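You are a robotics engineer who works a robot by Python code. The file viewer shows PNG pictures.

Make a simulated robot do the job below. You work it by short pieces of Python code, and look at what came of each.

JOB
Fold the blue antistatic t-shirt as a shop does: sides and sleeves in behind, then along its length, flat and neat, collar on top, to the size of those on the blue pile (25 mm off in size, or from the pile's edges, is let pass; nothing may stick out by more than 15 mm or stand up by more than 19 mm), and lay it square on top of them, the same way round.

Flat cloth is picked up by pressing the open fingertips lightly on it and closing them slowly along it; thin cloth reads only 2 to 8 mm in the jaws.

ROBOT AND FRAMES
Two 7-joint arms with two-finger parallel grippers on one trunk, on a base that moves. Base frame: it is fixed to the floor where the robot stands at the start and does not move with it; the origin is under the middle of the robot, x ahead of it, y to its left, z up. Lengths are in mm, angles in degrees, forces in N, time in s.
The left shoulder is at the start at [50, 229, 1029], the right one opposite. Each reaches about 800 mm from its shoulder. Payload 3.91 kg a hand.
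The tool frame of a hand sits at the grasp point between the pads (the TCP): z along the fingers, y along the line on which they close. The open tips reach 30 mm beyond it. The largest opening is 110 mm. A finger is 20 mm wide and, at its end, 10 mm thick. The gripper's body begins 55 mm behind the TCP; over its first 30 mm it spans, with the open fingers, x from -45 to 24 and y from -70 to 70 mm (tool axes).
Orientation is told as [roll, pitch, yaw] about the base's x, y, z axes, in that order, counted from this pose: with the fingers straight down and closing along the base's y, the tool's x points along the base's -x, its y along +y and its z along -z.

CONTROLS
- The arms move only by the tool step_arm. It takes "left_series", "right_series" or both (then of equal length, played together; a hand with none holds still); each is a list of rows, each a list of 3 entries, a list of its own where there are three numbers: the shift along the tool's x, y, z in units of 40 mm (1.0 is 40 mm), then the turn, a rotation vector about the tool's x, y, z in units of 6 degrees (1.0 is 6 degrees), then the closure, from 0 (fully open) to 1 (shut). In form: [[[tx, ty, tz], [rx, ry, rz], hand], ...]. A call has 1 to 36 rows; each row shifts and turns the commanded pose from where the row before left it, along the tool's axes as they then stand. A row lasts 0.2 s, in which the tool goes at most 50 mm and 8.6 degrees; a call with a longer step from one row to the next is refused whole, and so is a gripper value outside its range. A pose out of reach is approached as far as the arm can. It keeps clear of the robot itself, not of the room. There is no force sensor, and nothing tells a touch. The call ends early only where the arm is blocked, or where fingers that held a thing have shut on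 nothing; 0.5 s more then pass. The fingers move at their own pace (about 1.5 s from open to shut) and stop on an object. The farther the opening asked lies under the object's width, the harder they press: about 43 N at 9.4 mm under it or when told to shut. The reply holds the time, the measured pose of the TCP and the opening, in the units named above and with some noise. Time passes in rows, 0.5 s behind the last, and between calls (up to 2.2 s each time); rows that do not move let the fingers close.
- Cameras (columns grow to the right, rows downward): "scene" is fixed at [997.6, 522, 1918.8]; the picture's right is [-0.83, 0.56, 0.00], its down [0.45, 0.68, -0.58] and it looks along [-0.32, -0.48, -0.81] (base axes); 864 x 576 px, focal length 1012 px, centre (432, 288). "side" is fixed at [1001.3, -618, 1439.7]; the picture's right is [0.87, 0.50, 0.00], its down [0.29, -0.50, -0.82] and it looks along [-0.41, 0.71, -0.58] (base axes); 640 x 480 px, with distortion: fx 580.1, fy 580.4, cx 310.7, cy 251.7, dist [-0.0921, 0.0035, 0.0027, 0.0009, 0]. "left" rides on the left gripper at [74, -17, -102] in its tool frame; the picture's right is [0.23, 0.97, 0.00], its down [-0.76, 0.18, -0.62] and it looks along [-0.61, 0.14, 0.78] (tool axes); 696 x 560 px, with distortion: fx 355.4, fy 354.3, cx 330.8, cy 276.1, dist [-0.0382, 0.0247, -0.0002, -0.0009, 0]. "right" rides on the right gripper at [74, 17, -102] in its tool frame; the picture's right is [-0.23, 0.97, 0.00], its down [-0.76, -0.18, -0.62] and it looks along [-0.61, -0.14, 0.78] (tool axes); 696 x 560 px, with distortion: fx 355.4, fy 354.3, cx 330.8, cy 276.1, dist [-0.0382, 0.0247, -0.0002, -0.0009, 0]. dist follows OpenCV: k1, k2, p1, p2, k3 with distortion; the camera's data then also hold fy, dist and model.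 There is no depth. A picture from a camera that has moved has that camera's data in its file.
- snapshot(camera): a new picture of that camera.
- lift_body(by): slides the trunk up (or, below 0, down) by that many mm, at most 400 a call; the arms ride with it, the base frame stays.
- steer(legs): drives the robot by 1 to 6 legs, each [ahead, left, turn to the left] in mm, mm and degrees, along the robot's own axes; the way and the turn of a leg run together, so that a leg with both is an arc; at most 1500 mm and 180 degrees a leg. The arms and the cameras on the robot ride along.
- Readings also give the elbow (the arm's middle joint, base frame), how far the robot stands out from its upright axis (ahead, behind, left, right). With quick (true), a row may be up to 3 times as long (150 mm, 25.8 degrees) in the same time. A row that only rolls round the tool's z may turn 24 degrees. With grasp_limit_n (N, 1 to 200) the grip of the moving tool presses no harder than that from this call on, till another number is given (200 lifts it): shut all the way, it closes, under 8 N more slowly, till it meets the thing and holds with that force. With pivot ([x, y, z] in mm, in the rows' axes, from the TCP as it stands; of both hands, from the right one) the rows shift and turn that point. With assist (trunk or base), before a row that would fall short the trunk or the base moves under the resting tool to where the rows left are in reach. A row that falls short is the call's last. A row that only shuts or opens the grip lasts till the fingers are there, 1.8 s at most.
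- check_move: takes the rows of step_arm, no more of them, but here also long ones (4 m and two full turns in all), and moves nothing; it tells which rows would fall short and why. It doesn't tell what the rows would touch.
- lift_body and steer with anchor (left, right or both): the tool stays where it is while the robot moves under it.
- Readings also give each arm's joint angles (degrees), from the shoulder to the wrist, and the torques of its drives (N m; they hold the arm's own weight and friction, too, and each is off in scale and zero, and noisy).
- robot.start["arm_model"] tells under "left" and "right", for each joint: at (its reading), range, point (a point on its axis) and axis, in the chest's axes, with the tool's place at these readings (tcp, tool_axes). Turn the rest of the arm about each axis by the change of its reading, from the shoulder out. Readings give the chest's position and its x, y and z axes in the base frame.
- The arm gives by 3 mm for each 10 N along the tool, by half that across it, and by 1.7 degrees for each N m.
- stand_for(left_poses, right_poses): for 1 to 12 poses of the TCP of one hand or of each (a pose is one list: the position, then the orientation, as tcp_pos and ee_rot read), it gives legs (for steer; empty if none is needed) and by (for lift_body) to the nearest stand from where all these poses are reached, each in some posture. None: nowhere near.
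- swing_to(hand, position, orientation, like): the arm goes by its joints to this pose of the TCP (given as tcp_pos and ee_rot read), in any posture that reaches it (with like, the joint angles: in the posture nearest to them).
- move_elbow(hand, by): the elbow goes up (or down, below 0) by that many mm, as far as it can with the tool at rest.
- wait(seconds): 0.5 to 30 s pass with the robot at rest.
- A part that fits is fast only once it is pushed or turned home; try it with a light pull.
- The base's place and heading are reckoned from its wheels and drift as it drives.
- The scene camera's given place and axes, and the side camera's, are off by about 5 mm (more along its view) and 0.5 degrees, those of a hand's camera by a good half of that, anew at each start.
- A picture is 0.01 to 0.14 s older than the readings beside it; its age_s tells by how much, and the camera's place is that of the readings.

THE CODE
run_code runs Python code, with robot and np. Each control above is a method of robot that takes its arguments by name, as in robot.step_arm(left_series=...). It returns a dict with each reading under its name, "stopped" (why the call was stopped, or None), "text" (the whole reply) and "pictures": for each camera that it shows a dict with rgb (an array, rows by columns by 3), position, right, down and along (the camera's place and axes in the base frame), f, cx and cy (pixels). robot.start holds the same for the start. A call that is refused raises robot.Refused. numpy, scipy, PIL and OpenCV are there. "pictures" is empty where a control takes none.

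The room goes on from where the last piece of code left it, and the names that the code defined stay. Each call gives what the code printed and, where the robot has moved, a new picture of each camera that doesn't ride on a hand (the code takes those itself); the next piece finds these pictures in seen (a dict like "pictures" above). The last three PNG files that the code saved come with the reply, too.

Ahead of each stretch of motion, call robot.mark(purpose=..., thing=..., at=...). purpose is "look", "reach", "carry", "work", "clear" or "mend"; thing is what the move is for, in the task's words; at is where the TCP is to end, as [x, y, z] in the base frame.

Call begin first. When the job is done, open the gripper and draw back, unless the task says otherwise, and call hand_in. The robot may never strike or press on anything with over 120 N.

Request:
begin()

```text
The code runs in /workdir/runs/start0.
time_s: 0.0
left_tcp_pos: [389.3, 156.1, 1039.7]
left_ee_rot: [-0.3, 0.4, 0.1]
left_grip_width: 110.0
left_joint angles: [129.6, 40.5, -101.5, 105.4, -57.0, 96.5, -116.2]
left_joint torques: [11.44, -2.01, 4.97, -4.34, -0.03, -0.01, 0.23]
left_elbow: [244.0, 415.9, 1185.0]
right_tcp_pos: [328.5, -125.4, 1106.3]
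right_ee_rot: [-0.1, -0.2, 0.3]
right_grip_width: 110.0
right_joint angles: [145.4, 35.6, -104.2, 106.1, -42.6, 97.4, -112.5]
right_joint torques: [6.07, -0.46, 6.48, -5.25, -0.02, 0.0, 0.0]
right_elbow: [203.1, -394.1, 1242.9]
trunk travel left (down, up): [-249.0, 254.0]
robot x, y, heading: [1.0, 0.8, 0.1]
stands out: [430.0, 300.0, 480.0, 460.0]
chest position: [-0.0, 0.1, 1029.4]
chest axes: [[1.0, 0.0, 0.0], [0.0, 1.0, 0.0], [0.0, 0.0, 1.0]]
at 0 s; pictures: scene, side
```

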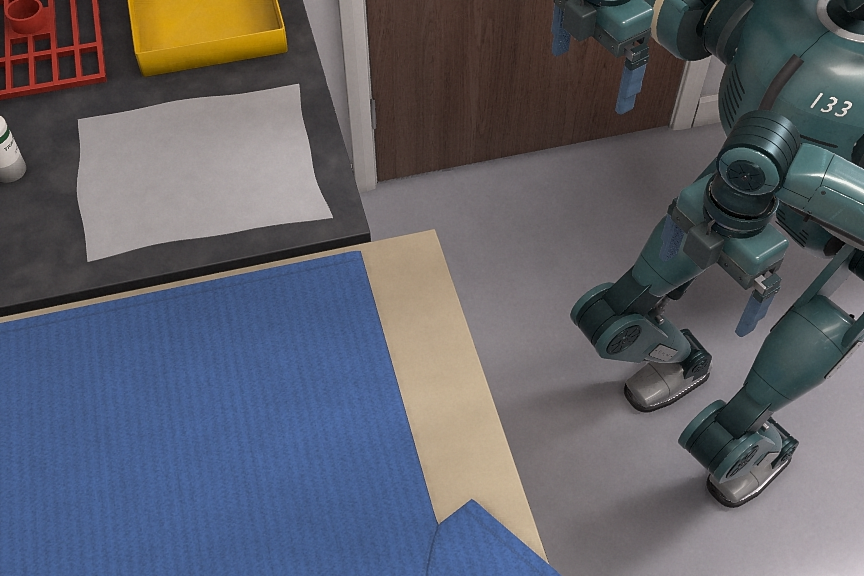

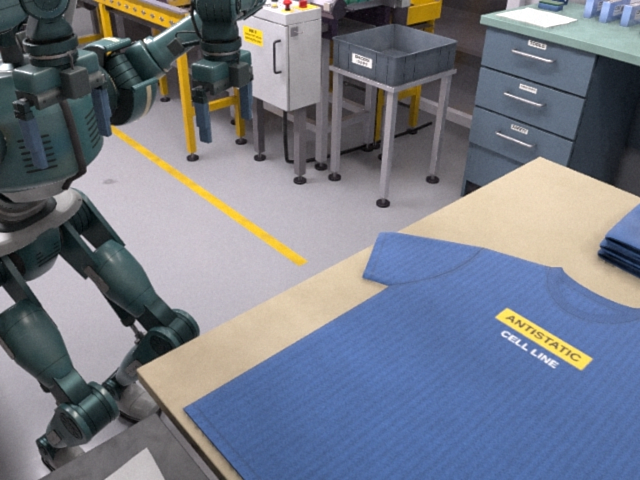

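```python
import json, os
from PIL import Image
S=robot.start
print(S.keys())
print(json.dumps(S['arm_model'],default=lambda o:np.array(o).tolist()))
for k,v in S['pictures'].items():
    print(k,{a:b for a,b in v.items() if a!='rgb'})
    Image.fromarray(v['rgb']).save(f'start_{k}.png')
P0={}
for c in ['left','right']:
    r=robot.snapshot(camera=c)
    p=r['pictures'][c]; P0[c]=p
    print({a:b for a,b in p.items() if a!='rgb'})
    Image.fromarray(p['rgb']).save(f'{c}0.png')
print(r['text'])
print(os.getcwd(),os.listdir('.'))
```

```text
dict_keys(['stopped', 'text', 'time_s', 'left_tcp_pos', 'left_ee_rot', 'left_grip_width', 'left_joint angles', 'left_joint torques', 'left_elbow', 'right_tcp_pos', 'right_ee_rot', 'right_grip_width', 'right_joint angles', 'right_joint torques', 'right_elbow', 'trunk travel left (down, up)', 'robot x, y, heading', 'stands out', 'chest position', 'chest axes', 'pictures', 'arm_model'])
{"left": {"at": [129.57, 40.52, -101.45, 105.37, -56.97, 96.55, -116.17], "range": [[-66.0, 170.0], [-23.0, 147.0], [-147.0, 147.0], [2.0, 144.0], [-164.0, 164.0], [-115.0, 115.0], [-172.0, 172.0]], "point": [[50.0, 164.6, 0.0], [50.0, 229.0, 0.0], [104.5, 289.4, 45.0], [244.0, 415.5, 155.2], [300.8, 338.6, 176.9], [390.6, 156.9, 200.4], [390.2, 156.6, 145.4]], "axis": [[0.0, -1.0, 0.0], [-0.637, 0.0, 0.7709], [-0.586, -0.6497, -0.4842], [0.5248, 0.1509, -0.8377], [-0.44, 0.8906, -0.1152], [0.897, 0.442, -0.0092], [0.0077, 0.0052, 1.0]], "slides": [false, false, false, false, false, false, false], "tcp": [389.1, 155.9, 10.4], "tool_axes": [[-1.0, -0.001, 0.0077], [-0.0011, 1.0, -0.0052], [-0.0077, -0.0052, -1.0]]}, "right": {"at": [145.42, 35.64, -104.19, 106.07, -42.56, 97.4, -112.54], "range": [[-66.0, 170.0], [-23.0, 147.0], [-147.0, 147.0], [2.0, 144.0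], [-164.0, 164.0], [-115.0, 115.0], [-172.0, 172.0]], "point": [[50.0, -164.6, 0.0], [50.0, -229.0, 0.0], [92.9, -283.2, 62.2], [203.4, -393.9, 214.0], [251.1, -312.5, 240.9], [327.5, -125.2, 267.0], [327.7, -125.3, 212.0]], "axis": [[0.0, -1.0, 0.0], [0.8234, 0.0, -0.5675], [0.4612, -0.5827, 0.6692], [-0.7172, 0.1993, 0.6678], [0.3743, 0.9184, 0.1279], [-0.9258, 0.3779, -0.0041], [0.0035, -0.0023, -1.0]], "slides": [false, false, false, false, false, false, false], "tcp": [328.1, -125.6, 77.0], "tool_axes": [[-1.0, -0.0058, -0.0035], [-0.0058, 1.0, -0.0023], [0.0035, -0.0023, -1.0]]}}
scene {'position': array([ 997.6,  522. , 1918.8]), 'right': array([-0.83  ,  0.5578,  0.    ]), 'down': array([ 0.4542,  0.6757, -0.5806]), 'along': array([-0.3239, -0.4819, -0.8142]), 'f': 1012.4, 'cx': 432.0, 'cy': 288.0, 'age_s': 0.094}
right {'position': array([ 253.6, -108.6, 1208.5]), 'right': array([ 0.221 ,  0.9753, -0.0017]), 'down': array([ 0.7607, -0.1712,  0.6262]), 'along': array([ 0.6104, -0.1397, -0.7796]), 'f': 355.4, 'cx': 330.8, 'cy': 276.1, 'fy': 354.3, 'dist': array([-0.0382,  0.0247, -0.0002, -0.0009,  0.    ]), 'model': 'radial', 'age_s': 0.075}
left {'position': array([ 316. ,  139.4, 1141.8]), 'right': array([-0.2287,  0.9735, -0.0035]), 'down': array([0.7662, 0.1822, 0.6162]), 'along': array([ 0.6006,  0.1383, -0.7876]), 'f': 355.4, 'cx': 330.8, 'cy': 276.1, 'fy': 354.3, 'dist': array([-0.0382,  0.0247, -0.0002, -0.0009,  0.    ]), 'model': 'radial', 'age_s': 0.104}
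side {'position': array([1001.3, -618. , 1439.7]), 'right': array([0.8661, 0.4999, 0.    ]), 'down': array([ 0.2896, -0.5017, -0.8151]), 'along': array([-0.4075,  0.706 , -0.5793]), 'f': 580.1, 'cx': 310.7, 'cy': 251.7, 'fy': 580.4, 'dist': array([-0.0921,  0.0035,  0.0027,  0.0009,  0.    ]), 'model': 'radial', 'age_s': 0.075}
{'position': array([ 316. ,  139.4, 1141.8]), 'right': array([-0.2287,  0.9735, -0.0035]), 'down': array([0.7662, 0.1822, 0.6162]), 'along': array([ 0.6006,  0.1383, -0.7876]), 'f': 355.4, 'cx': 330.8, 'cy': 276.1, 'fy': 354.3, 'dist': array([-0.0382,  0.0247, -0.0002, -0.0009,  0.    ]), 'model': 'radial', 'age_s': 0.104}
{'position': array([ 253.6, -108.6, 1208.5]), 'right': array([ 0.221 ,  0.9753, -0.0017]), 'down': array([ 0.7607, -0.1712,  0.6262]), 'along': array([ 0.6104, -0.1397, -0.7796]), 'f': 355.4, 'cx': 330.8, 'cy': 276.1, 'fy': 354.3, 'dist': array([-0.0382,  0.0247, -0.0002, -0.0009,  0.    ]), 'model': 'radial', 'age_s': 0.075}
taken
/workdir/runs/start0 ['start_scene.png', 'start_side.png', 'now.json', '.link', 'left0.png', '.new', '.mark', '.shown', 'start_right.png', 'right0.png', 'printed.txt', 'start_left.png', 'pics']
at 0 s; pictures: start_side.png, left0.png, right0.png
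```

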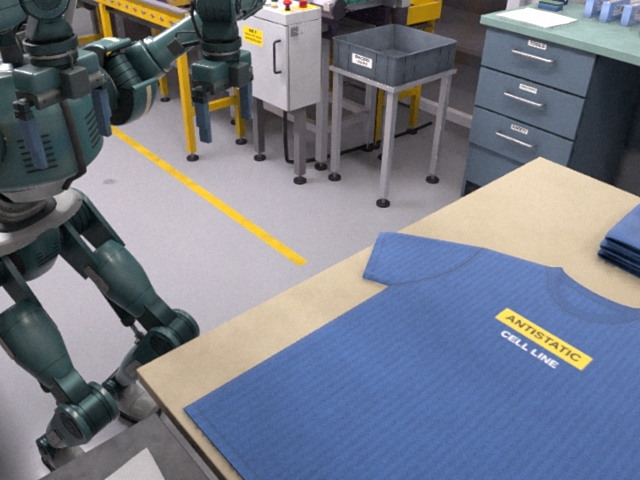

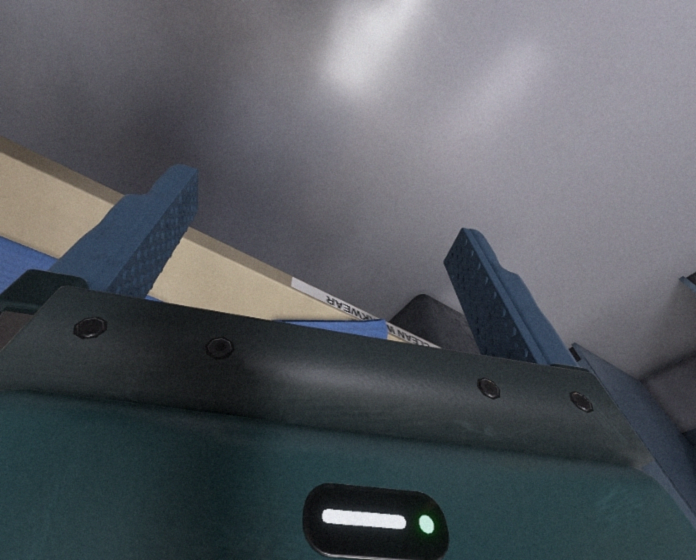

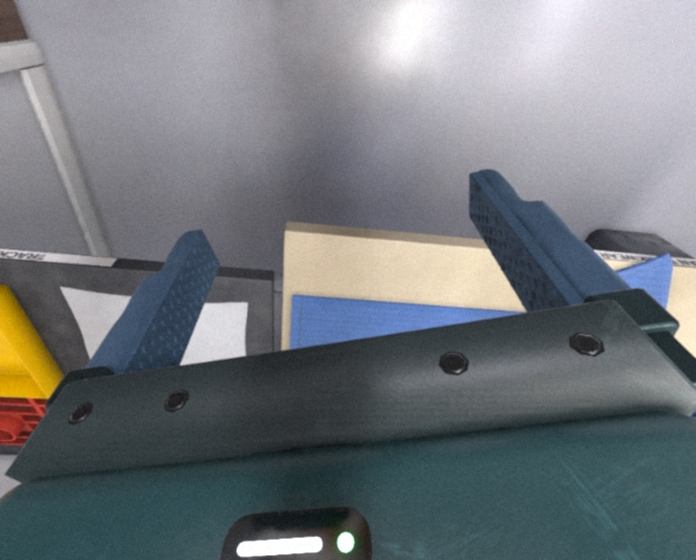

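```python
import cv2
from scipy.spatial.transform import Rotation as Rot
def camK(p):
    K=np.array([[p['f'],0,p['cx']],[0,p.get('fy',p['f']),p['cy']],[0,0,1.]])
    d=np.array(p.get('dist',np.zeros(5)),float)
    R=np.array([p['right'],p['down'],p['along']],float)
    U,_,V=np.linalg.svd(R); R=U@V
    return K,d,R,np.array(p['position'],float)
def ray(p,uv):
    K,d,R,C=camK(p)
    n=cv2.undistortPointsIter(np.array([[uv]],float),K,d,None,None,(3,50,1e-9))[0,0]
    v=R.T@np.array([n[0],n[1],1]); return C,v/np.linalg.norm(v)
def onz(p,uv,z):
    C,v=ray(p,uv); return C+v*(z-C[2])/v[2]
def proj(p,X):
    K,d,R,C=camK(p); X=np.atleast_2d(np.array(X,float))
    Y=(X-C)@R.T
    x=Y[:,0]/Y[:,2]; y=Y[:,1]/Y[:,2]; r2=x*x+y*y
    k=1+d[0]*r2+d[1]*r2**2+d[4]*r2**3
    xd=x*k+2*d[2]*x*y+d[3]*(r2+2*x*x); yd=y*k+d[2]*(r2+2*y*y)+2*d[3]*x*y
    o=np.stack([K[0,0]*xd+K[0,2],K[1,1]*yd+K[1,2]],1)
    o[(Y[:,2]<=0)|(r2>2.5)]=-1e4
    return o
def tri(*obs):
    A=np.zeros((3,3));b=np.zeros(3);L=[]
    for p,uv in obs:
        C,v=ray(p,uv);M=np.eye(3)-np.outer(v,v);A+=M;b+=M@C;L.append((C,M))
    X=np.linalg.solve(A,b)
    return X.round(1),[round(float(np.linalg.norm(M@(X-C))),1) for C,M in L]
def ortho(p,z,xr=(400,1500),yr=(-500,900),s=1.0,grid=100):
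    # up = +x, left = +y
    xs=np.arange(xr[1],xr[0],-s); ys=np.arange(yr[1],yr[0],-s)
    XX,YY=np.meshgrid(xs,ys,indexing='ij')
    uv=proj(p,np.stack([XX.ravel(),YY.ravel(),np.full(XX.size,z)],1)).astype(np.float32)
    im=cv2.remap(p['rgb'],uv[:,0].reshape(XX.shape),uv[:,1].reshape(XX.shape),cv2.INTER_CUBIC)
    im=np.ascontiguousarray(im)
    if grid:
        ov=im.copy()
        for x in range(int(np.ceil(xr[0]/grid)*grid),int(xr[1]),grid):
            r=int(round((xr[1]-x)/s)); cv2.line(ov,(0,r),(im.shape[1],r),(255,255,255),1); cv2.putText(im,str(x),(2,r-2),0,0.45,(255,0,0),1);cv2.putText(ov,str(x),(2,r-2),0,0.45,(255,0,0),1)
        for y in range(int(np.ceil(yr[0]/grid)*grid),int(yr[1]),grid):
            c=int(round((yr[1]-y)/s)); cv2.line(ov,(c,0),(c,im.shape[0]),(255,255,255),1); cv2.putText(im,str(y),(c+2,12),0,0.45,(255,0,0),1);cv2.putText(ov,str(y),(c+2,12),0,0.45,(255,0,0),1)
        im=cv2.addWeighted(im,0.7,ov,0.3,0)
    return im
def save(im,n): Image.fromarray(im).save(n)
def crop(p,box,k=3):
    im=p['rgb'] if isinstance(p,dict) else p
    return cv2.resize(im[box[1]:box[3],box[0]:box[2]],None,fx=k,fy=k,interpolation=cv2.INTER_CUBIC)
sc=S['pictures']['scene']; sd=S['pictures']['side']; rr=P0['right']; ll=P0['left']
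print(tri((sc,(434,230)),(sd,(138,369))))
print(tri((sc,(434,230)),(sd,(138,369)),(rr,(285,230))))
print(tri((sc,(360,251)),(sd,(184,408))))
print(tri((sc,(360,251)),(sd,(184,408)),(rr,(293,295))))
print(tri((sc,(438,524)),(sd,(389,286))))
print(tri((sc,(472,499)),(sd,(363,277))))
print(tri((sd,(379,233)),(rr,(671,254)),(ll,(386,320))))
```

```text
(array([ 485.2, -228.3,  797.2]), [7.1, 7.1])
(array([ 484.9, -227.1,  796.5]), [6.9, 7.6, 2.0])
(array([ 593.9, -251.8,  800.5]), [6.6, 6.6])
(array([ 594.9, -249.6,  801.4]), [5.8, 7.8, 3.4])
(array([728.3, 141.7, 797.9]), [6.1, 6.1])
(array([678.3, 139. , 800.3]), [5.8, 5.8])
(array([635.5, 291.7, 799.9]), [3.5, 5.7, 2.4])
at 0 s; pictures: none, as the robot has not moved
```

```python
save(ortho(sd,799,(300,1500),(-500,1000),1.3),'o_side.png')
save(ortho(sc,799,(300,1500),(-500,1000),1.3),'o_scene.png')
save(crop(sd,(480,140,640,340),5),'c.png')
```

```text
at 0 s; pictures: o_side.png, o_scene.png, c.png
```

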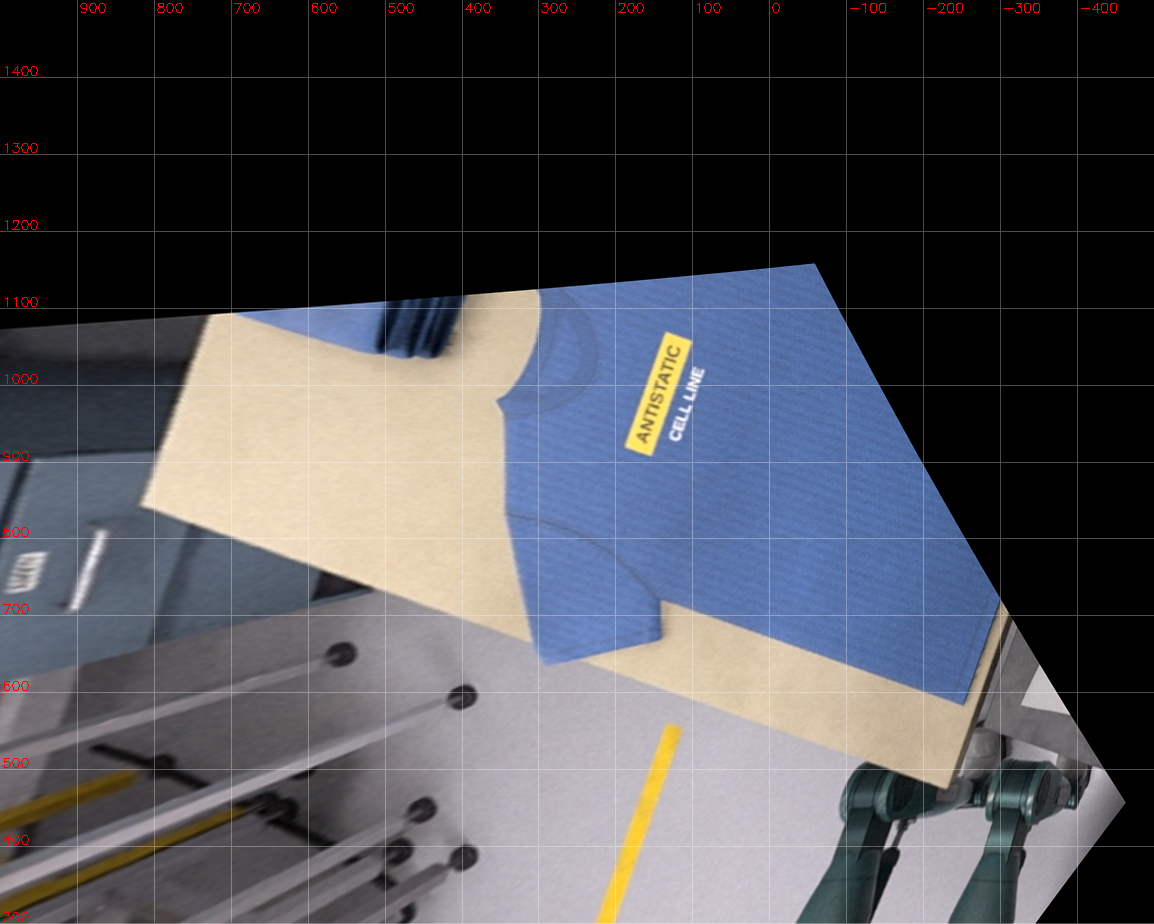

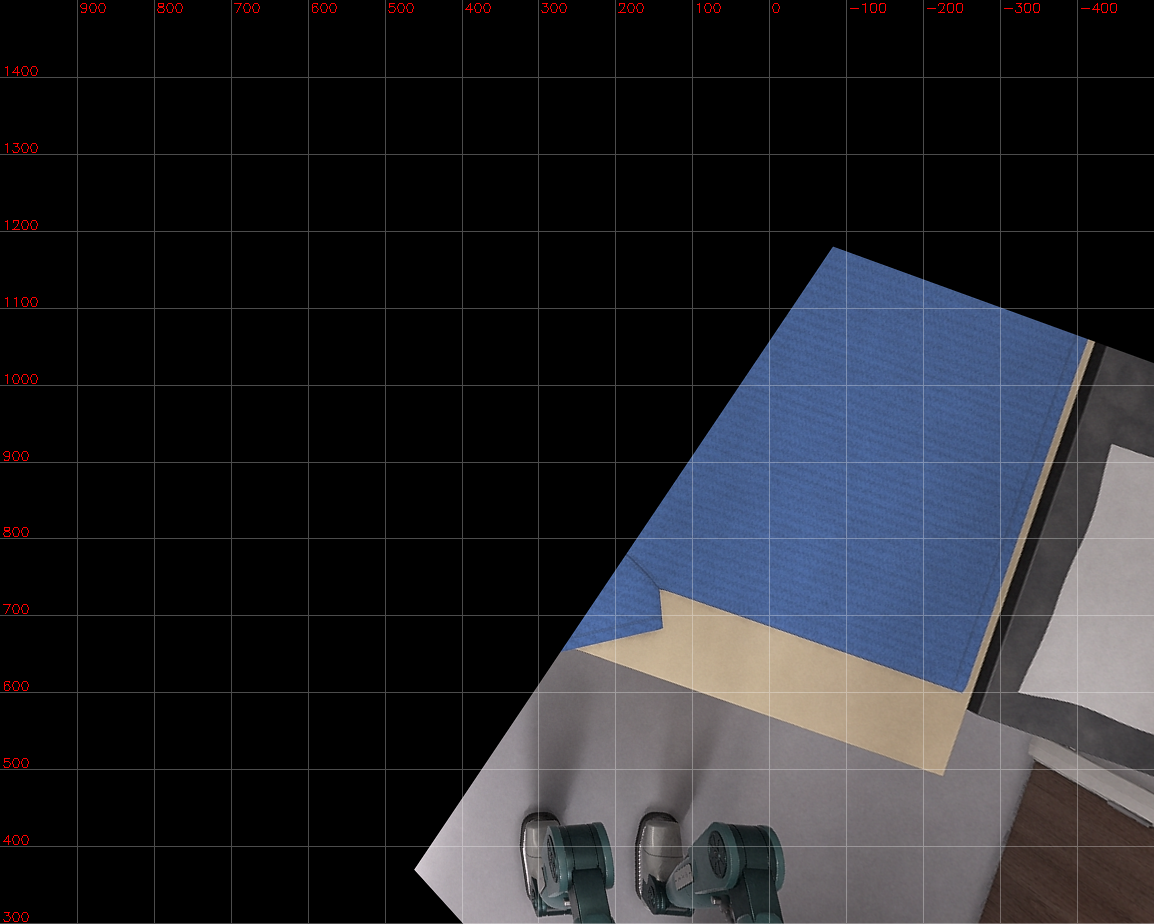

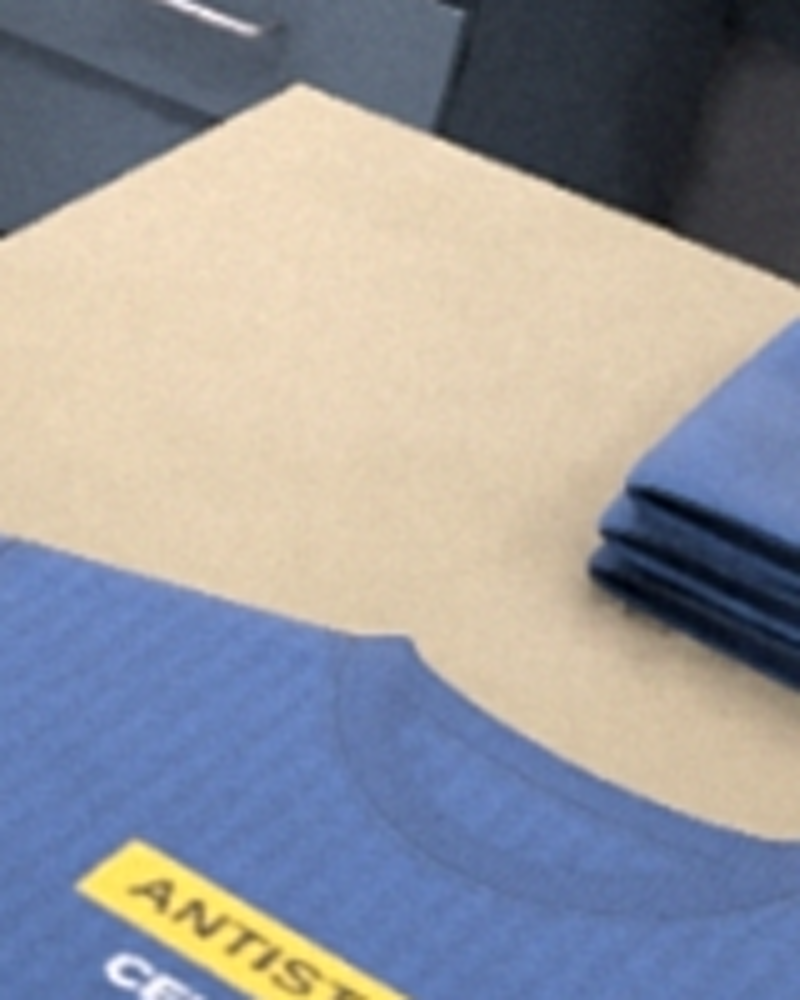

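```python
print('Rknee',tri((sc,(595,305)),(sd,(75,415))))
print('Lknee',tri((sc,(703,430)),(sd,(170,335))))
print('toe R',onz(sc,(628,400),10),'toe L',onz(sc,(712,492),10))
print('dark',tri((ll,(420,294)),(rr,(598,230))))
save(crop(ll,(250,230,520,380),4),'a.png')
save(crop(rr,(520,190,696,340),5),'b.png')
save(crop(sd,(0,0,280,480),2),'c.png')
```

```text
Rknee (array([ 165.7, -176. ,  424.8]), [14.8, 14.8])
Lknee (array([180.9, 121.6, 429.4]), [13.2, 13.2])
toe R [  53.84142933 -128.03806195   10.        ] toe L [ 50.76014816 129.54502323  10.        ]
dark (array([1059.7,  639.5,  178.5]), [2.8, 2.8])
at 0 s; pictures: a.png, b.png, c.png
```

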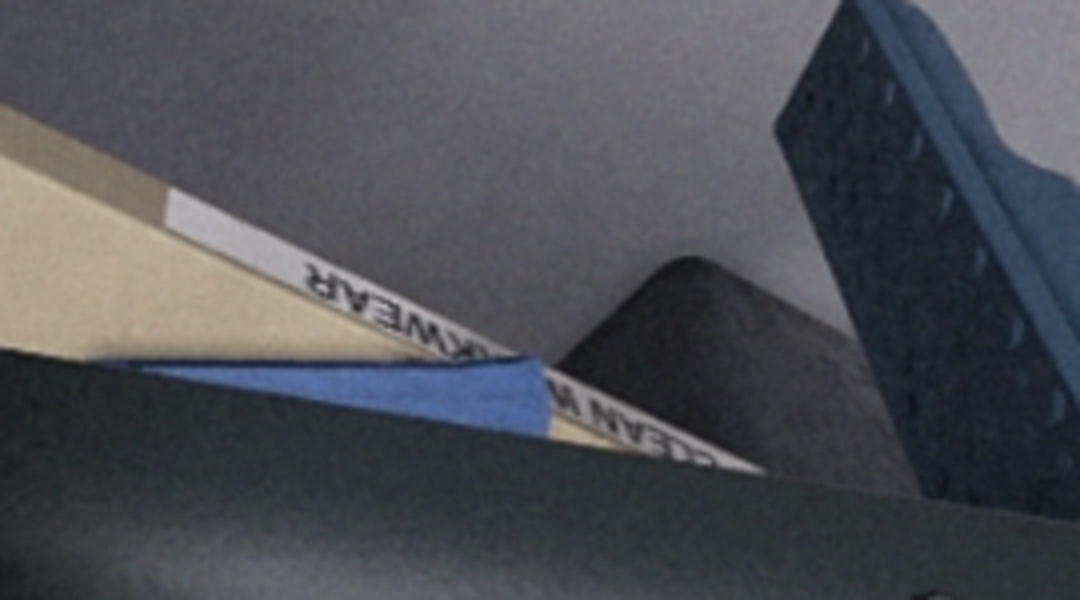

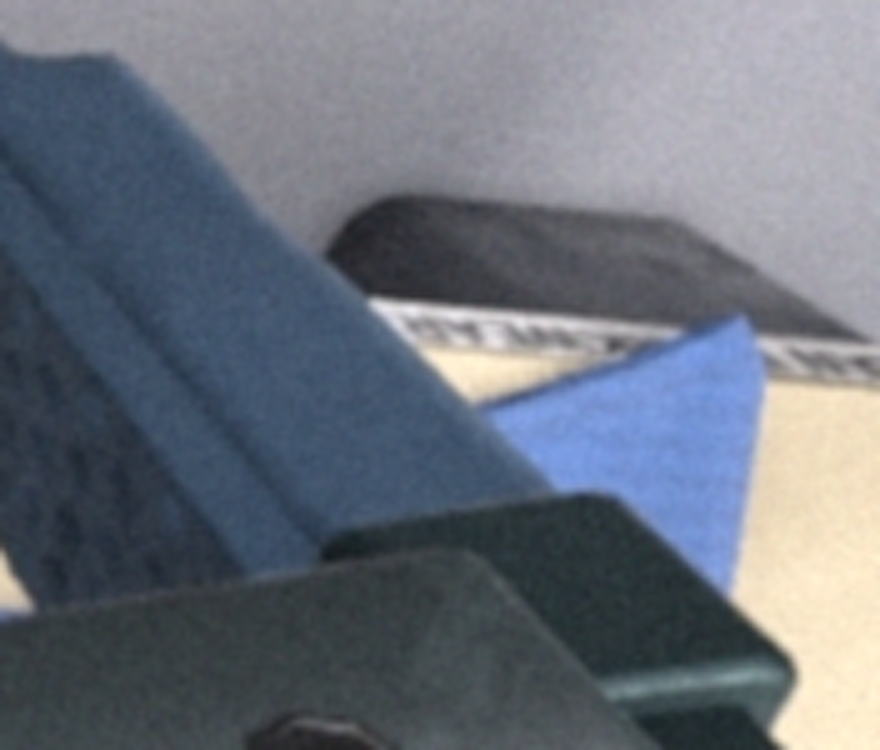

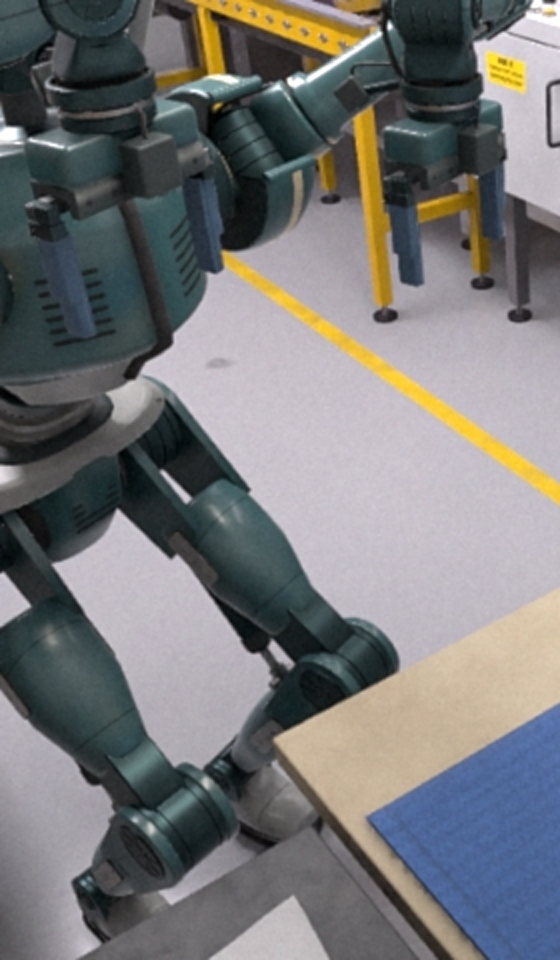

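```python
lib=r'''
import numpy as np
from scipy.spatial.transform import Rotation as Rot, Slerp
TH=np.radians(-19.1); O=np.array([485.,-228.,799.])
RT=Rot.from_euler('z',TH).as_matrix()
R0=np.diag([-1.,1,-1])
def W(p): return O+np.array(p,float)@RT.T
def T(p): return (np.array(p,float)-O)@RT
def rpy2R(e): return Rot.from_euler('xyz',e,degrees=True).as_matrix()@R0
def R2rpy(R): return Rot.from_matrix(R@R0).as_euler('xyz',degrees=True)
def ori(yaw=0,tu=0,tv=0):
    # table frame tool orientation: yaw about the vertical, then fingers lean to +u by tu, to +v by tv
    return Rot.from_rotvec(np.radians([tv,-tu,0])).as_matrix()@Rot.from_euler('z',yaw,degrees=True).as_matrix()@R0
'''
exec(lib)
AM=S['arm_model']
def fk(h,q):
    m=AM[h]; R=np.eye(3); t=np.zeros(3); pts=[];axs=[]
    for i in range(7):
        a=np.array(m['axis'][i],float);a/=np.linalg.norm(a); p=np.array(m['point'][i],float)
        pts.append(R@p+t); axs.append(R@a)
        Ri=Rot.from_rotvec(a*np.radians(q[i]-m['at'][i])).as_matrix()
        t=t+R@(p-Ri@p); R=R@Ri
    return R@np.array(m['tcp'])+t, R@np.array(m['tool_axes']).T, np.array(pts), np.array(axs)
def ik(h,p,Rg,q0,it=80):
    q=np.array(q0,float); rg=np.array(AM[h]['range'])
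    for _ in range(it):
        x,R,pts,axs=fk(h,q)
        e=np.r_[(p-x)/200,Rot.from_matrix(Rg@R.T).as_rotvec()]
        if np.linalg.norm(e)<2e-3: break
        J=np.vstack([np.cross(axs,x-pts).T/200,axs.T])
        w=np.clip(np.minimum(q-rg[:,0],rg[:,1]-q)/25,0.05,1)
        dq=w*(J.T@np.linalg.solve((J*w)@J.T+0.003*np.eye(6),e))
        dq*=min(1,0.25/np.abs(dq).max())
        q=np.clip(q+np.degrees(dq),rg[:,0]+1,rg[:,1]-1)
    return q,np.linalg.norm(e[:3])*200,np.degrees(np.linalg.norm(e[3:])),pts[3]
LAST=dict(S)
def upd(r):
    for k,v in r.items():
        if k not in('pictures','text'): LAST[k]=v
    return r
def cur(h):
    # fingertip point (30 mm beyond TCP) and orientation in the table frame
    R=RT.T@rpy2R(LAST[h+'_ee_rot']); p=T(LAST[h+'_tcp_pos'])
    return p+30*R[:,2],R
def status():
    for h in('left','right'):
        p,R=cur(h); print(h,'tip',p.round(1),'z',R[:,2].round(2),'-x',(-R[:,0]).round(2),'w',LAST[h+'_grip_width'],'q',LAST[h+'_joint angles'],'tq',LAST[h+'_joint torques'],'elb',T(LAST[h+'_elbow']).round())
    print('chest',T(LAST['chest position']).round(1),'base',LAST['robot x, y, heading'],'t',LAST['time_s'],'stopped',LAST.get('stopped'))
def sim(h,poses,base=(-200,360,0),cz=1150,q0=None):
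    q=np.array(q0 if q0 is not None else LAST[h+'_joint angles'],float)
    Rb=Rot.from_euler('z',base[2],degrees=True).as_matrix(); c=np.array([base[0],base[1],cz-O[2]])
    for p,R in poses:
        tcp=np.array(p,float)-30*R[:,2]
        q,ep,er,el=ik(h,Rb.T@(tcp-c),Rb.T@R,q)
        print(h,np.round(p),q.round(),round(ep,1),round(er,1),'elbow',(Rb@el+c).round())
    return q
def orthoT(p,z=0,ur=(-100,900),vr=(-100,1200),s=1.2,grid=100):
    us=np.arange(ur[1],ur[0],-s); vs=np.arange(vr[1],vr[0],-s)
    UU,VV=np.meshgrid(us,vs,indexing='ij')
    uv=proj(p,W(np.stack([UU.ravel(),VV.ravel(),np.full(UU.size,z)],1))).astype(np.float32)
    im=np.ascontiguousarray(cv2.remap(p['rgb'],uv[:,0].reshape(UU.shape),uv[:,1].reshape(UU.shape),cv2.INTER_CUBIC))
    if grid:
        ov=im.copy()
        for x in range(int(np.ceil(ur[0]/grid)*grid),int(ur[1]),grid):
            r=int(round((ur[1]-x)/s)); cv2.line(ov,(0,r),(im.shape[1],r),(255,255,255),1)
            for q in(im,ov): cv2.putText(q,str(x),(2,r-2),0,0.45,(255,0,0),1)
        for y in range(int(np.ceil(vr[0]/grid)*grid),int(vr[1]),grid):
            c=int(round((vr[1]-y)/s)); cv2.line(ov,(c,0),(c,im.shape[0]),(255,255,255),1)
            for q in(im,ov): cv2.putText(q,str(y),(c+2,12),0,0.45,(255,0,0),1)
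        im=cv2.addWeighted(im,0.72,ov,0.28,0)
    return im
def onT(p,uv,z=0): return T(onz(p,uv,O[2]+z)).round(1)
sim('left',[((200,560,300),ori(30)),((260,620,380),ori(60)),((300,650,400),ori(90)),((230,660,200),ori(90)),((230,660,0),ori(90)),((300,660,150),ori(90,10)),((350,660,280),ori(90,20)),((200,660,130),ori(90,30)),((70,660,10),ori(90,40))])
sim('right',[((150,160,300),ori(-30)),((200,100,300),ori(-60)),((230,40,200),ori(-90)),((230,40,0),ori(-90)),((300,40,150),ori(-90,10)),((350,40,280),ori(-90,20)),((200,40,130),ori(-90,30)),((70,40,10),ori(-90,40))])
save(orthoT(sd),'a.png')
```

```text
left [200 560 300] [ 131.   47. -109.  108.  -61.   93.  -92.] 0.0 0.0 elbow [ 25. 803. 493.]
left [260 620 380] [ 136.   43. -113.   84.  -59.  104.  -82.] 0.0 0.0 elbow [ 22. 786. 519.]
left [300 650 400] [ 136.   37. -118.   68.  -58.  105.  -64.] 0.0 0.0 elbow [ 36. 762. 530.]
left [230 660 200] [ 127.   59. -124.  108.  -73.   84.  -48.] 0.3 0.0 elbow [ -5. 846. 447.]
left [230 660   0] [ 103.   54. -132.  104.  -90.   57.  -43.] 0.3 0.1 elbow [ 43. 831. 382.]
left [300 660 150] [ 120.   54. -127.  101.  -82.   68.  -48.] 0.0 0.0 elbow [ 25. 831. 437.]
left [350 660 280] [ 130.   50. -121.   92.  -78.   74.  -53.] 0.0 0.0 elbow [ 19. 817. 477.]
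left [200 660 130] [ 126.   81. -135.  139. -121.   64.  -25.] 0.1 0.0 elbow [-92. 893. 376.]
left [ 70 660  10] [  97.  105. -146.  143. -163.   50.  -10.] 48.6 18.7 elbow [-218.  891.  327.]
right [150 160 300] [ 143.   49. -119.  119.  -55.   88.  -90.] 0.0 0.0 elbow [-14. -92. 519.]
right [200 100 300] [ 144.   52. -127.  108.  -58.   90.  -74.] 0.1 0.0 elbow [ -21. -103.  509.]
right [230  40 200] [ 136.   58. -136.  107.  -69.   79.  -53.] 0.0 0.0 elbow [ -17. -124.  468.]
right [230  40   0] [ 109.   53. -141.  103.  -86.   53.  -47.] 0.3 0.1 elbow [  40. -110.  398.]
right [300  40 150] [ 127.   53. -138.  100.  -77.   63.  -53.] 0.0 0.0 elbow [  17. -108.  458.]
right [350  40 280] [ 138.   49. -134.   91.  -71.   68.  -58.] 0.0 0.0 elbow [  5. -93. 501.]
right [200  40 130] [ 135.   86. -144.  138. -120.   64.  -32.] 0.2 0.0 elbow [-113. -177.  365.]
right [70 40 10] [ 111.  132. -146.  143. -163.   45.  -47.] 83.8 8.5 elbow [-331. -107.  265.]
at 0 s; pictures: a.png
```

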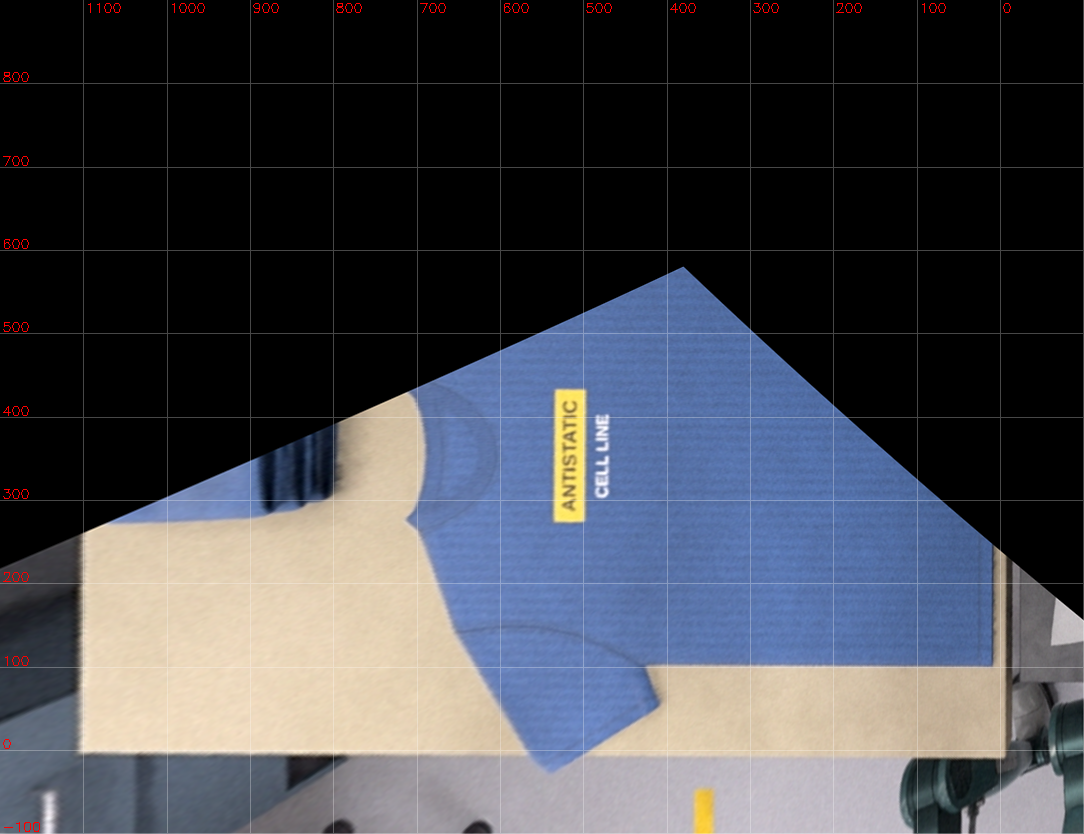

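```python
def leg_to(u,v,hd=0):
    x,y,a=LAST['robot x, y, heading']; g=W([u,v,0])[:2]; th=np.radians(np.degrees(TH)+hd-a)
    D=Rot.from_euler('z',-np.radians(a)-th/2).apply([g[0]-x,g[1]-y,0])[:2]
    if abs(th)>1e-3: D*=(th/2)/np.sin(th/2)
    return [float(D[0]),float(D[1]),float(np.degrees(th))]
lg=leg_to(-230,360); print(lg)
robot.mark(purpose='reach',thing='blue antistatic t-shirt',at=W([230,660,30]).round().tolist())
r=upd(robot.lift_body(by=120)); print(r['text'])
r=upd(robot.steer(legs=[lg])); print(r['text'])
status()
def snap(c,n=None):
    p=robot.snapshot(camera=c)['pictures'][c]
    if n: save(p['rgb'],n)
    return p
L1=snap('left','l.png'); R1=snap('right','r.png')
```

```text
[350.0181947594528, 248.69828869537986, -19.200000000000003]
time_s: 2.0
left_tcp_pos: [389.3, 155.9, 1159.1]
left_ee_rot: [-0.3, 0.5, 0.1]
left_grip_width: 110.0
left_joint angles: [129.6, 40.5, -101.5, 105.4, -56.9, 96.5, -116.2]
left_joint torques: [11.83, -2.82, 5.3, -4.75, 0.08, 0.11, 0.2]
left_elbow: [244.2, 416.1, 1303.9]
right_tcp_pos: [328.7, -125.7, 1225.4]
right_ee_rot: [-0.1, -0.2, 0.3]
right_grip_width: 110.0
right_joint angles: [145.4, 35.7, -104.3, 106.1, -42.6, 97.3, -112.6]
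right_joint torques: [6.69, -1.26, 6.66, -5.57, 0.07, 0.08, -0.08]
right_elbow: [203.9, -394.1, 1362.8]
trunk travel left (down, up): [-369.0, 134.0]
robot x, y, heading: [1.0, 0.8, 0.1]
stands out: [430.0, 300.0, 480.0, 460.0]
chest position: [0.2, -0.1, 1148.9]
chest axes: [[1.0, 0.0, -0.0002], [0.0, 1.0, 0.0], [0.0002, 0.0, 1.0]]
time_s: 4.9
left_tcp_pos: [798.5, 201.2, 1160.0]
left_ee_rot: [-0.3, 0.4, -19.3]
left_grip_width: 110.0
left_joint angles: [129.6, 40.5, -101.5, 105.3, -56.9, 96.5, -116.2]
left_joint torques: [11.89, -2.37, 4.92, -4.4, -0.07, 0.01, 0.27]
left_elbow: [748.0, 493.9, 1304.1]
right_tcp_pos: [648.2, -44.6, 1226.2]
right_ee_rot: [-0.1, -0.2, -19.0]
right_grip_width: 110.0
right_joint angles: [145.4, 35.6, -104.3, 106.0, -42.5, 97.4, -112.6]
right_joint torques: [6.38, -0.22, 6.61, -4.84, -0.07, -0.07, -0.04]
right_elbow: [442.0, -256.0, 1362.9]
trunk travel left (down, up): [-369.0, 134.0]
robot x, y, heading: [382.4, 182.2, -19.3]
stands out: [430.0, 300.0, 480.0, 460.0]
chest position: [379.9, 182.7, 1148.9]
chest axes: [[0.9438, -0.3306, 0.0005], [0.3306, 0.9438, 0.0004], [-0.0006, -0.0002, 1.0]]
left tip [155.6 508.  331. ] z [-0.01 -0.01 -1.  ] -x [ 1.   -0.   -0.01] w 110.0 q [129.6, 40.5, -101.5, 105.3, -56.9, 96.5, -116.2] tq [11.89, -2.37, 4.92, -4.4, -0.07, 0.01, 0.27] elb [ 12. 768. 505.]
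right tip [ 94.3 226.7 397.2] z [ 0. -0. -1.] -x [1. 0. 0.] w 110.0 q [145.4, 35.6, -104.3, 106.0, -42.5, 97.4, -112.6] tq [6.38, -0.22, 6.61, -4.84, -0.07, -0.07, -0.04] elb [-31. -41. 564.]
chest [-233.7  353.7  349.9] base [382.4, 182.2, -19.3] t 4.9 stopped None
at 5 s; pictures: scene, side, l.png, r.png
```

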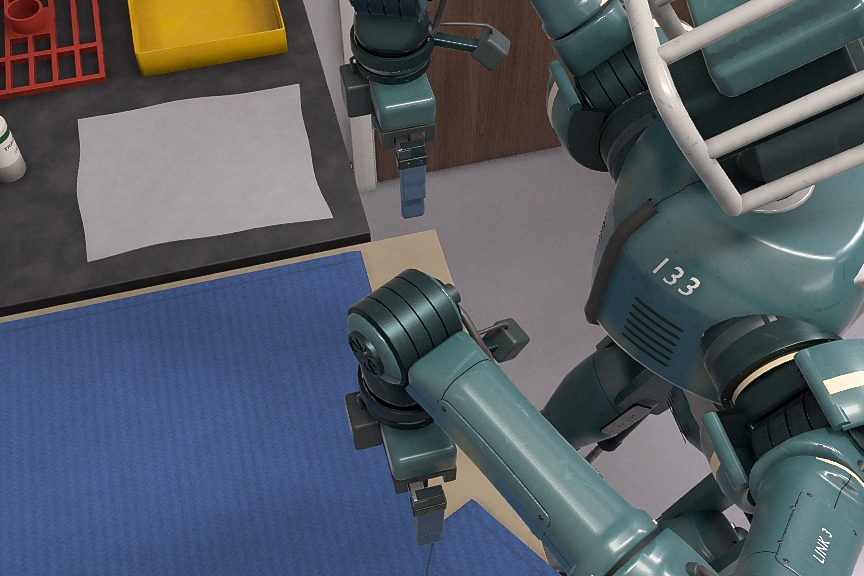

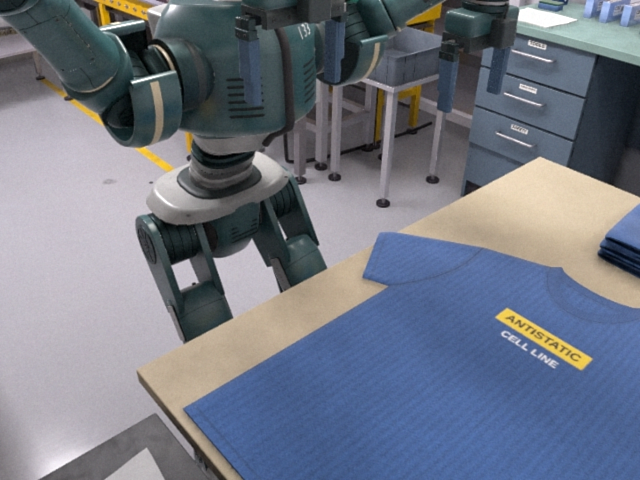

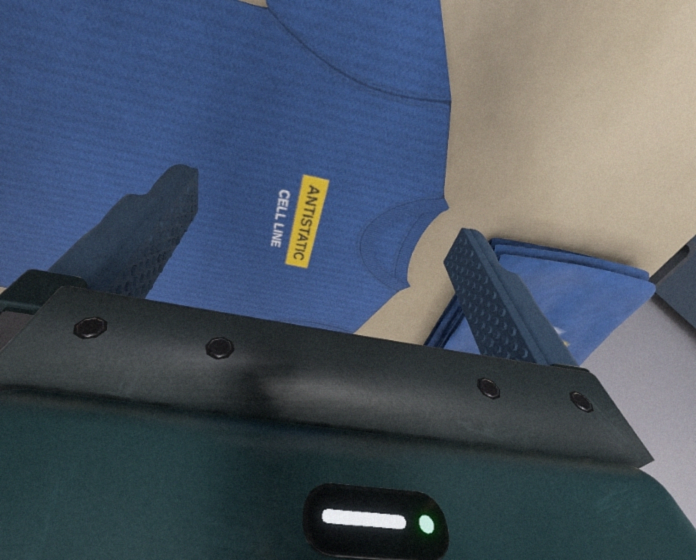

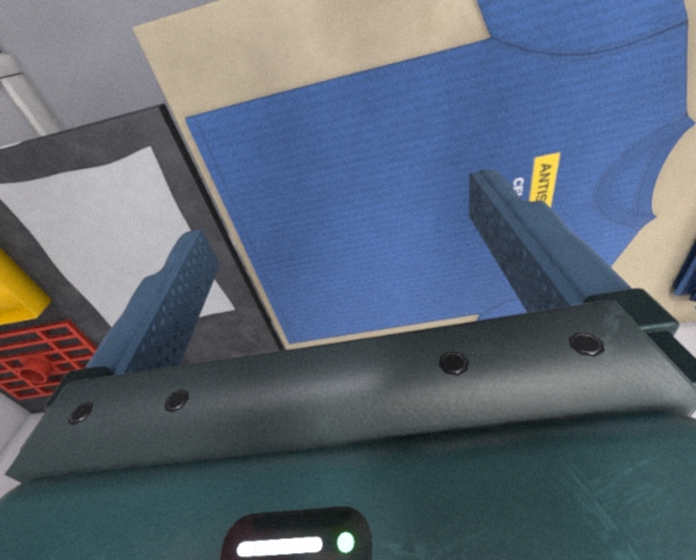

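```python
def clo(w): return float(np.clip(1-w/110,0,1))
GRIP={'left':0.,'right':0.}
def sample(way,step=30,ang=6,ease=True,n=None):
    # way: {hand:[(tip,R,closure),...]} same count for each hand; start pose is added. returns per-hand pose lists
    hs=list(way); full={h:[(*cur(h),GRIP[h])]+[(np.array(p,float),R,c) for p,R,c in way[h]] for h in hs}
    m=len(full[hs[0]]); d=[0]
    for i in range(1,m):
        c=1e-3
        for h in hs:
            a,b=full[h][i-1],full[h][i]
            c=max(c,np.linalg.norm((b[0]-30*b[1][:,2])-(a[0]-30*a[1][:,2]))/step,np.degrees(Rot.from_matrix(a[1].T@b[1]).magnitude())/ang)
        d.append(d[-1]+c)
    d=np.array(d); N=n or int(np.ceil(d[-1]+(1.5 if ease else 0)))
    w=np.ones(N)
    if ease and N>=4: w[0]=w[-1]=0.45; w[1]=w[-2]=0.85
    s=np.minimum(np.cumsum(w)/w.sum()*d[-1],d[-1]); out={}
    for h in hs:
        Pp=np.array([f[0] for f in full[h]]); sl=Slerp(d,Rot.from_matrix([f[1] for f in full[h]])); cs=[f[2] for f in full[h]]
        out[h]=[(np.array([np.interp(t,d,Pp[:,k]) for k in range(3)]),sl(t).as_matrix(),float(np.interp(t,d,cs))) for t in s]
    return out
def torows(h,poses,start=None):
    p,R=start or cur(h); p=p-30*R[:,2]; rows=[]
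    for tip,Rn,c in poses:
        pn=tip-30*Rn[:,2]
        rows.append([(R.T@(pn-p)/40).tolist(),(np.degrees(Rot.from_matrix(R.T@Rn).as_rotvec())/6).tolist(),float(c)])
        p,R=pn,Rn
    return rows
def chk(way,**k):
    o=sample(way,**k); r=robot.check_move(**{h+'_series':torows(h,o[h]) for h in o}); print(len(list(o.values())[0]),'rows:',r['text'])
def go(way,kw={},**k):
    o=sample(way,**k)
    r=upd(robot.step_arm(**{h+'_series':torows(h,o[h]) for h in o},**kw))
    for h in o: GRIP[h]=o[h][-1][2]
    if r['stopped']: print('STOPPED',r['text'])
    status(); return r
def mark(purpose,tip,thing='blue antistatic t-shirt'):
    robot.mark(purpose=purpose,thing=thing,at=W(np.array(tip,float)+[0,0,30]).round().tolist())
way={'left':[((300,760,340),ori(70,0,5),0)],'right':[((210,70,260),ori(-70),0)]}
chk(way,step=35,ang=7)
mark('reach',(300,760,340))
r=go(way,step=35,ang=7)
print(r['pictures'].keys())
L2=snap('left','l.png'); R2=snap('right','r.png')
save(orthoT(L2,45,(100,850),(550,1250),0.8),'a.png')
```

```text
12 rows: every row is in reach
left tip [300.3 761.1 340. ] z [-0.    0.09 -1.  ] -x [0.34 0.94 0.08] w 110.0 q [127.2, 43.7, -117.8, 59.4, -72.3, 103.9, -99.1] tq [13.75, -4.55, 4.37, -3.16, -0.24, -0.06, 0.25] elb [ 12. 784. 485.]
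right tip [210.7  69.9 259.1] z [-0.  0. -1.] -x [ 0.34 -0.94 -0.  ] w 110.0 q [132.7, 52.5, -123.0, 101.0, -65.3, 88.4, -69.4] tq [8.22, -2.08, 9.11, -2.56, -0.07, -0.15, 0.02] elb [ -29. -112.  479.]
chest [-233.   354.2  350.2] base [382.8, 182.3, -19.3] t 7.8 stopped None
dict_keys([])
at 8 s; pictures: scene, side, l.png, r.png, a.png
```

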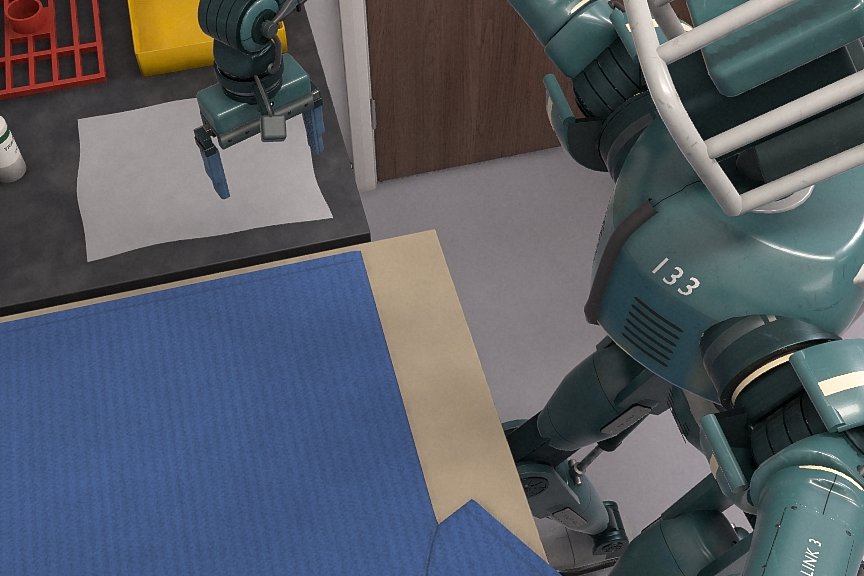

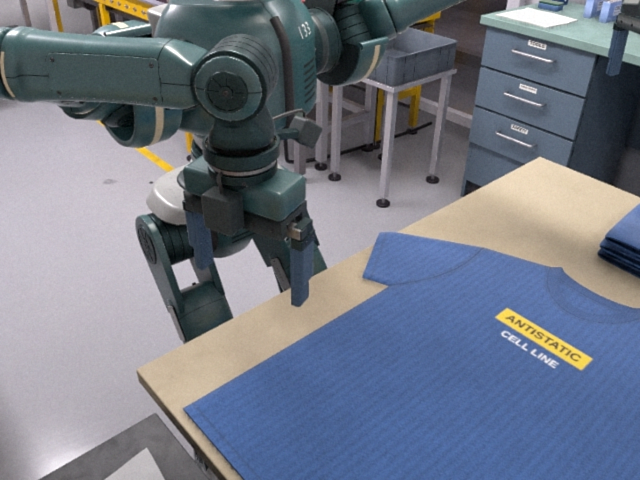

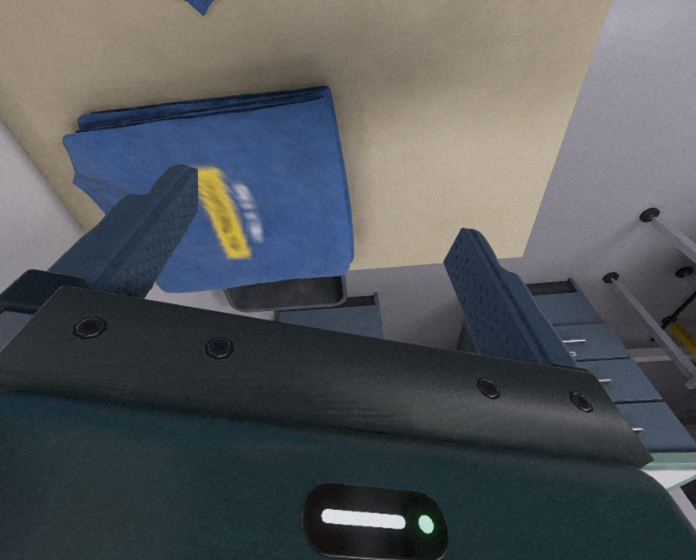

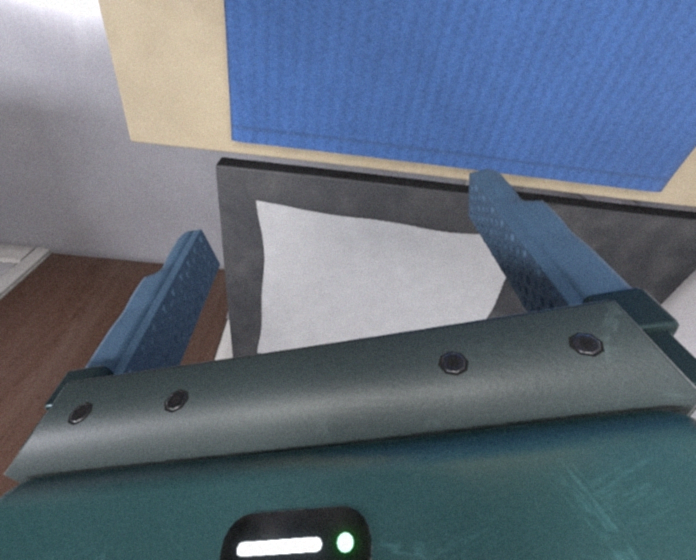

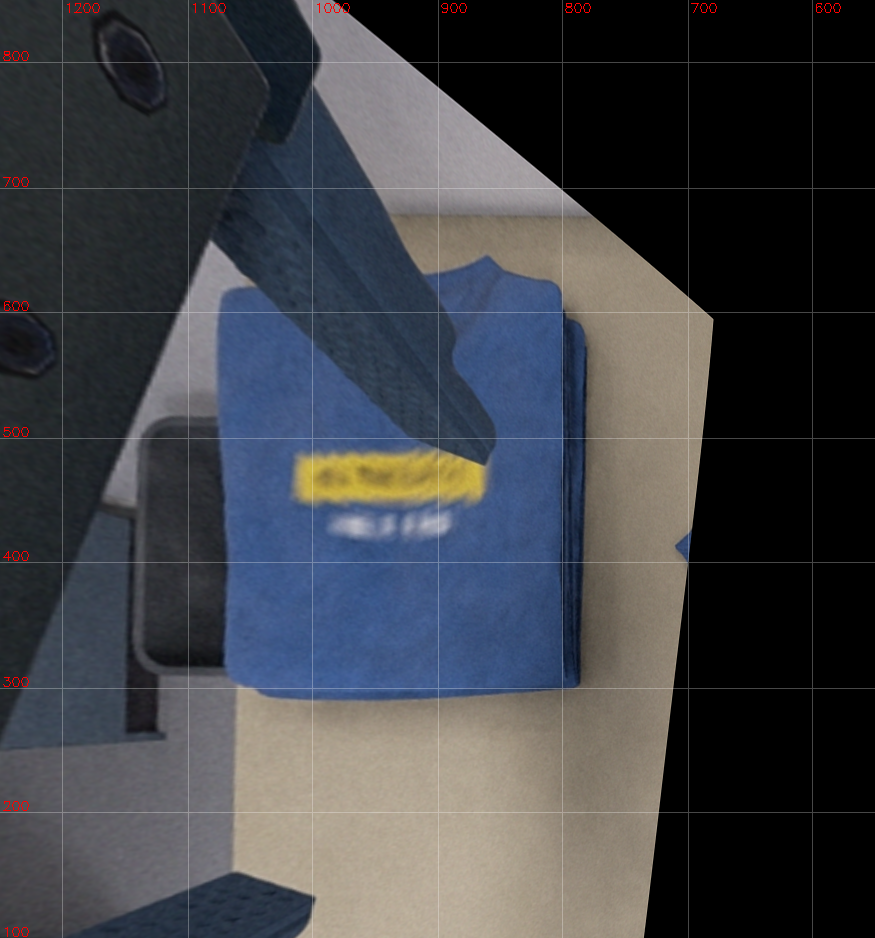

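```python
save(orthoT(R1,0,(-100,800),(-100,1000),1.1),'a.png')
save(orthoT(L1,0,(-100,800),(100,1200),1.1),'b.png')
save(np.vstack([crop(L2,(40,60,400,320),3),crop(L1,(420,200,690,380),4)]),'c.png')
for n,p,uv in [('tab corner',R2,(129,140)),('hem near',R2,(232,140)),('hem far',R2,(662,190)),('tab corner',R1,(134,28)),('hem near',R1,(187,118)),('hem far',R1,(288,343)),('armpit',R1,(492,38)),('armpit far',R1,(477,317)),('armpit',L1,(267,8)),('sh',L1,(451,102)),('col1',L1,(449,209)),('col2',L1,(410,287)),('tabL',L2,(523,256)),('col2',L2,(204,15))]:
    print(n,onT(p,uv,0))
```

```text
tab corner [-3.  -2.1  0. ]
hem near [108.8  10.7   0. ]
hem far [614.5  13.9   0. ]
tab corner [-4.3 -0.4  0. ]
hem near [107.3  13.8   0. ]
hem far [601.3   9.9   0. ]
armpit [105.  430.7   0. ]
armpit far [611.5 424.7   0. ]
armpit [102.5 426.2   0. ]
sh [143.2 652.5   0. ]
col1 [276.7 710.3   0. ]
col2 [428.4 707.9   0. ]
tabL [  -1.3 1108.4    0. ]
col2 [425.6 714.1   0. ]
at 8 s; pictures: a.png, b.png, c.png
```

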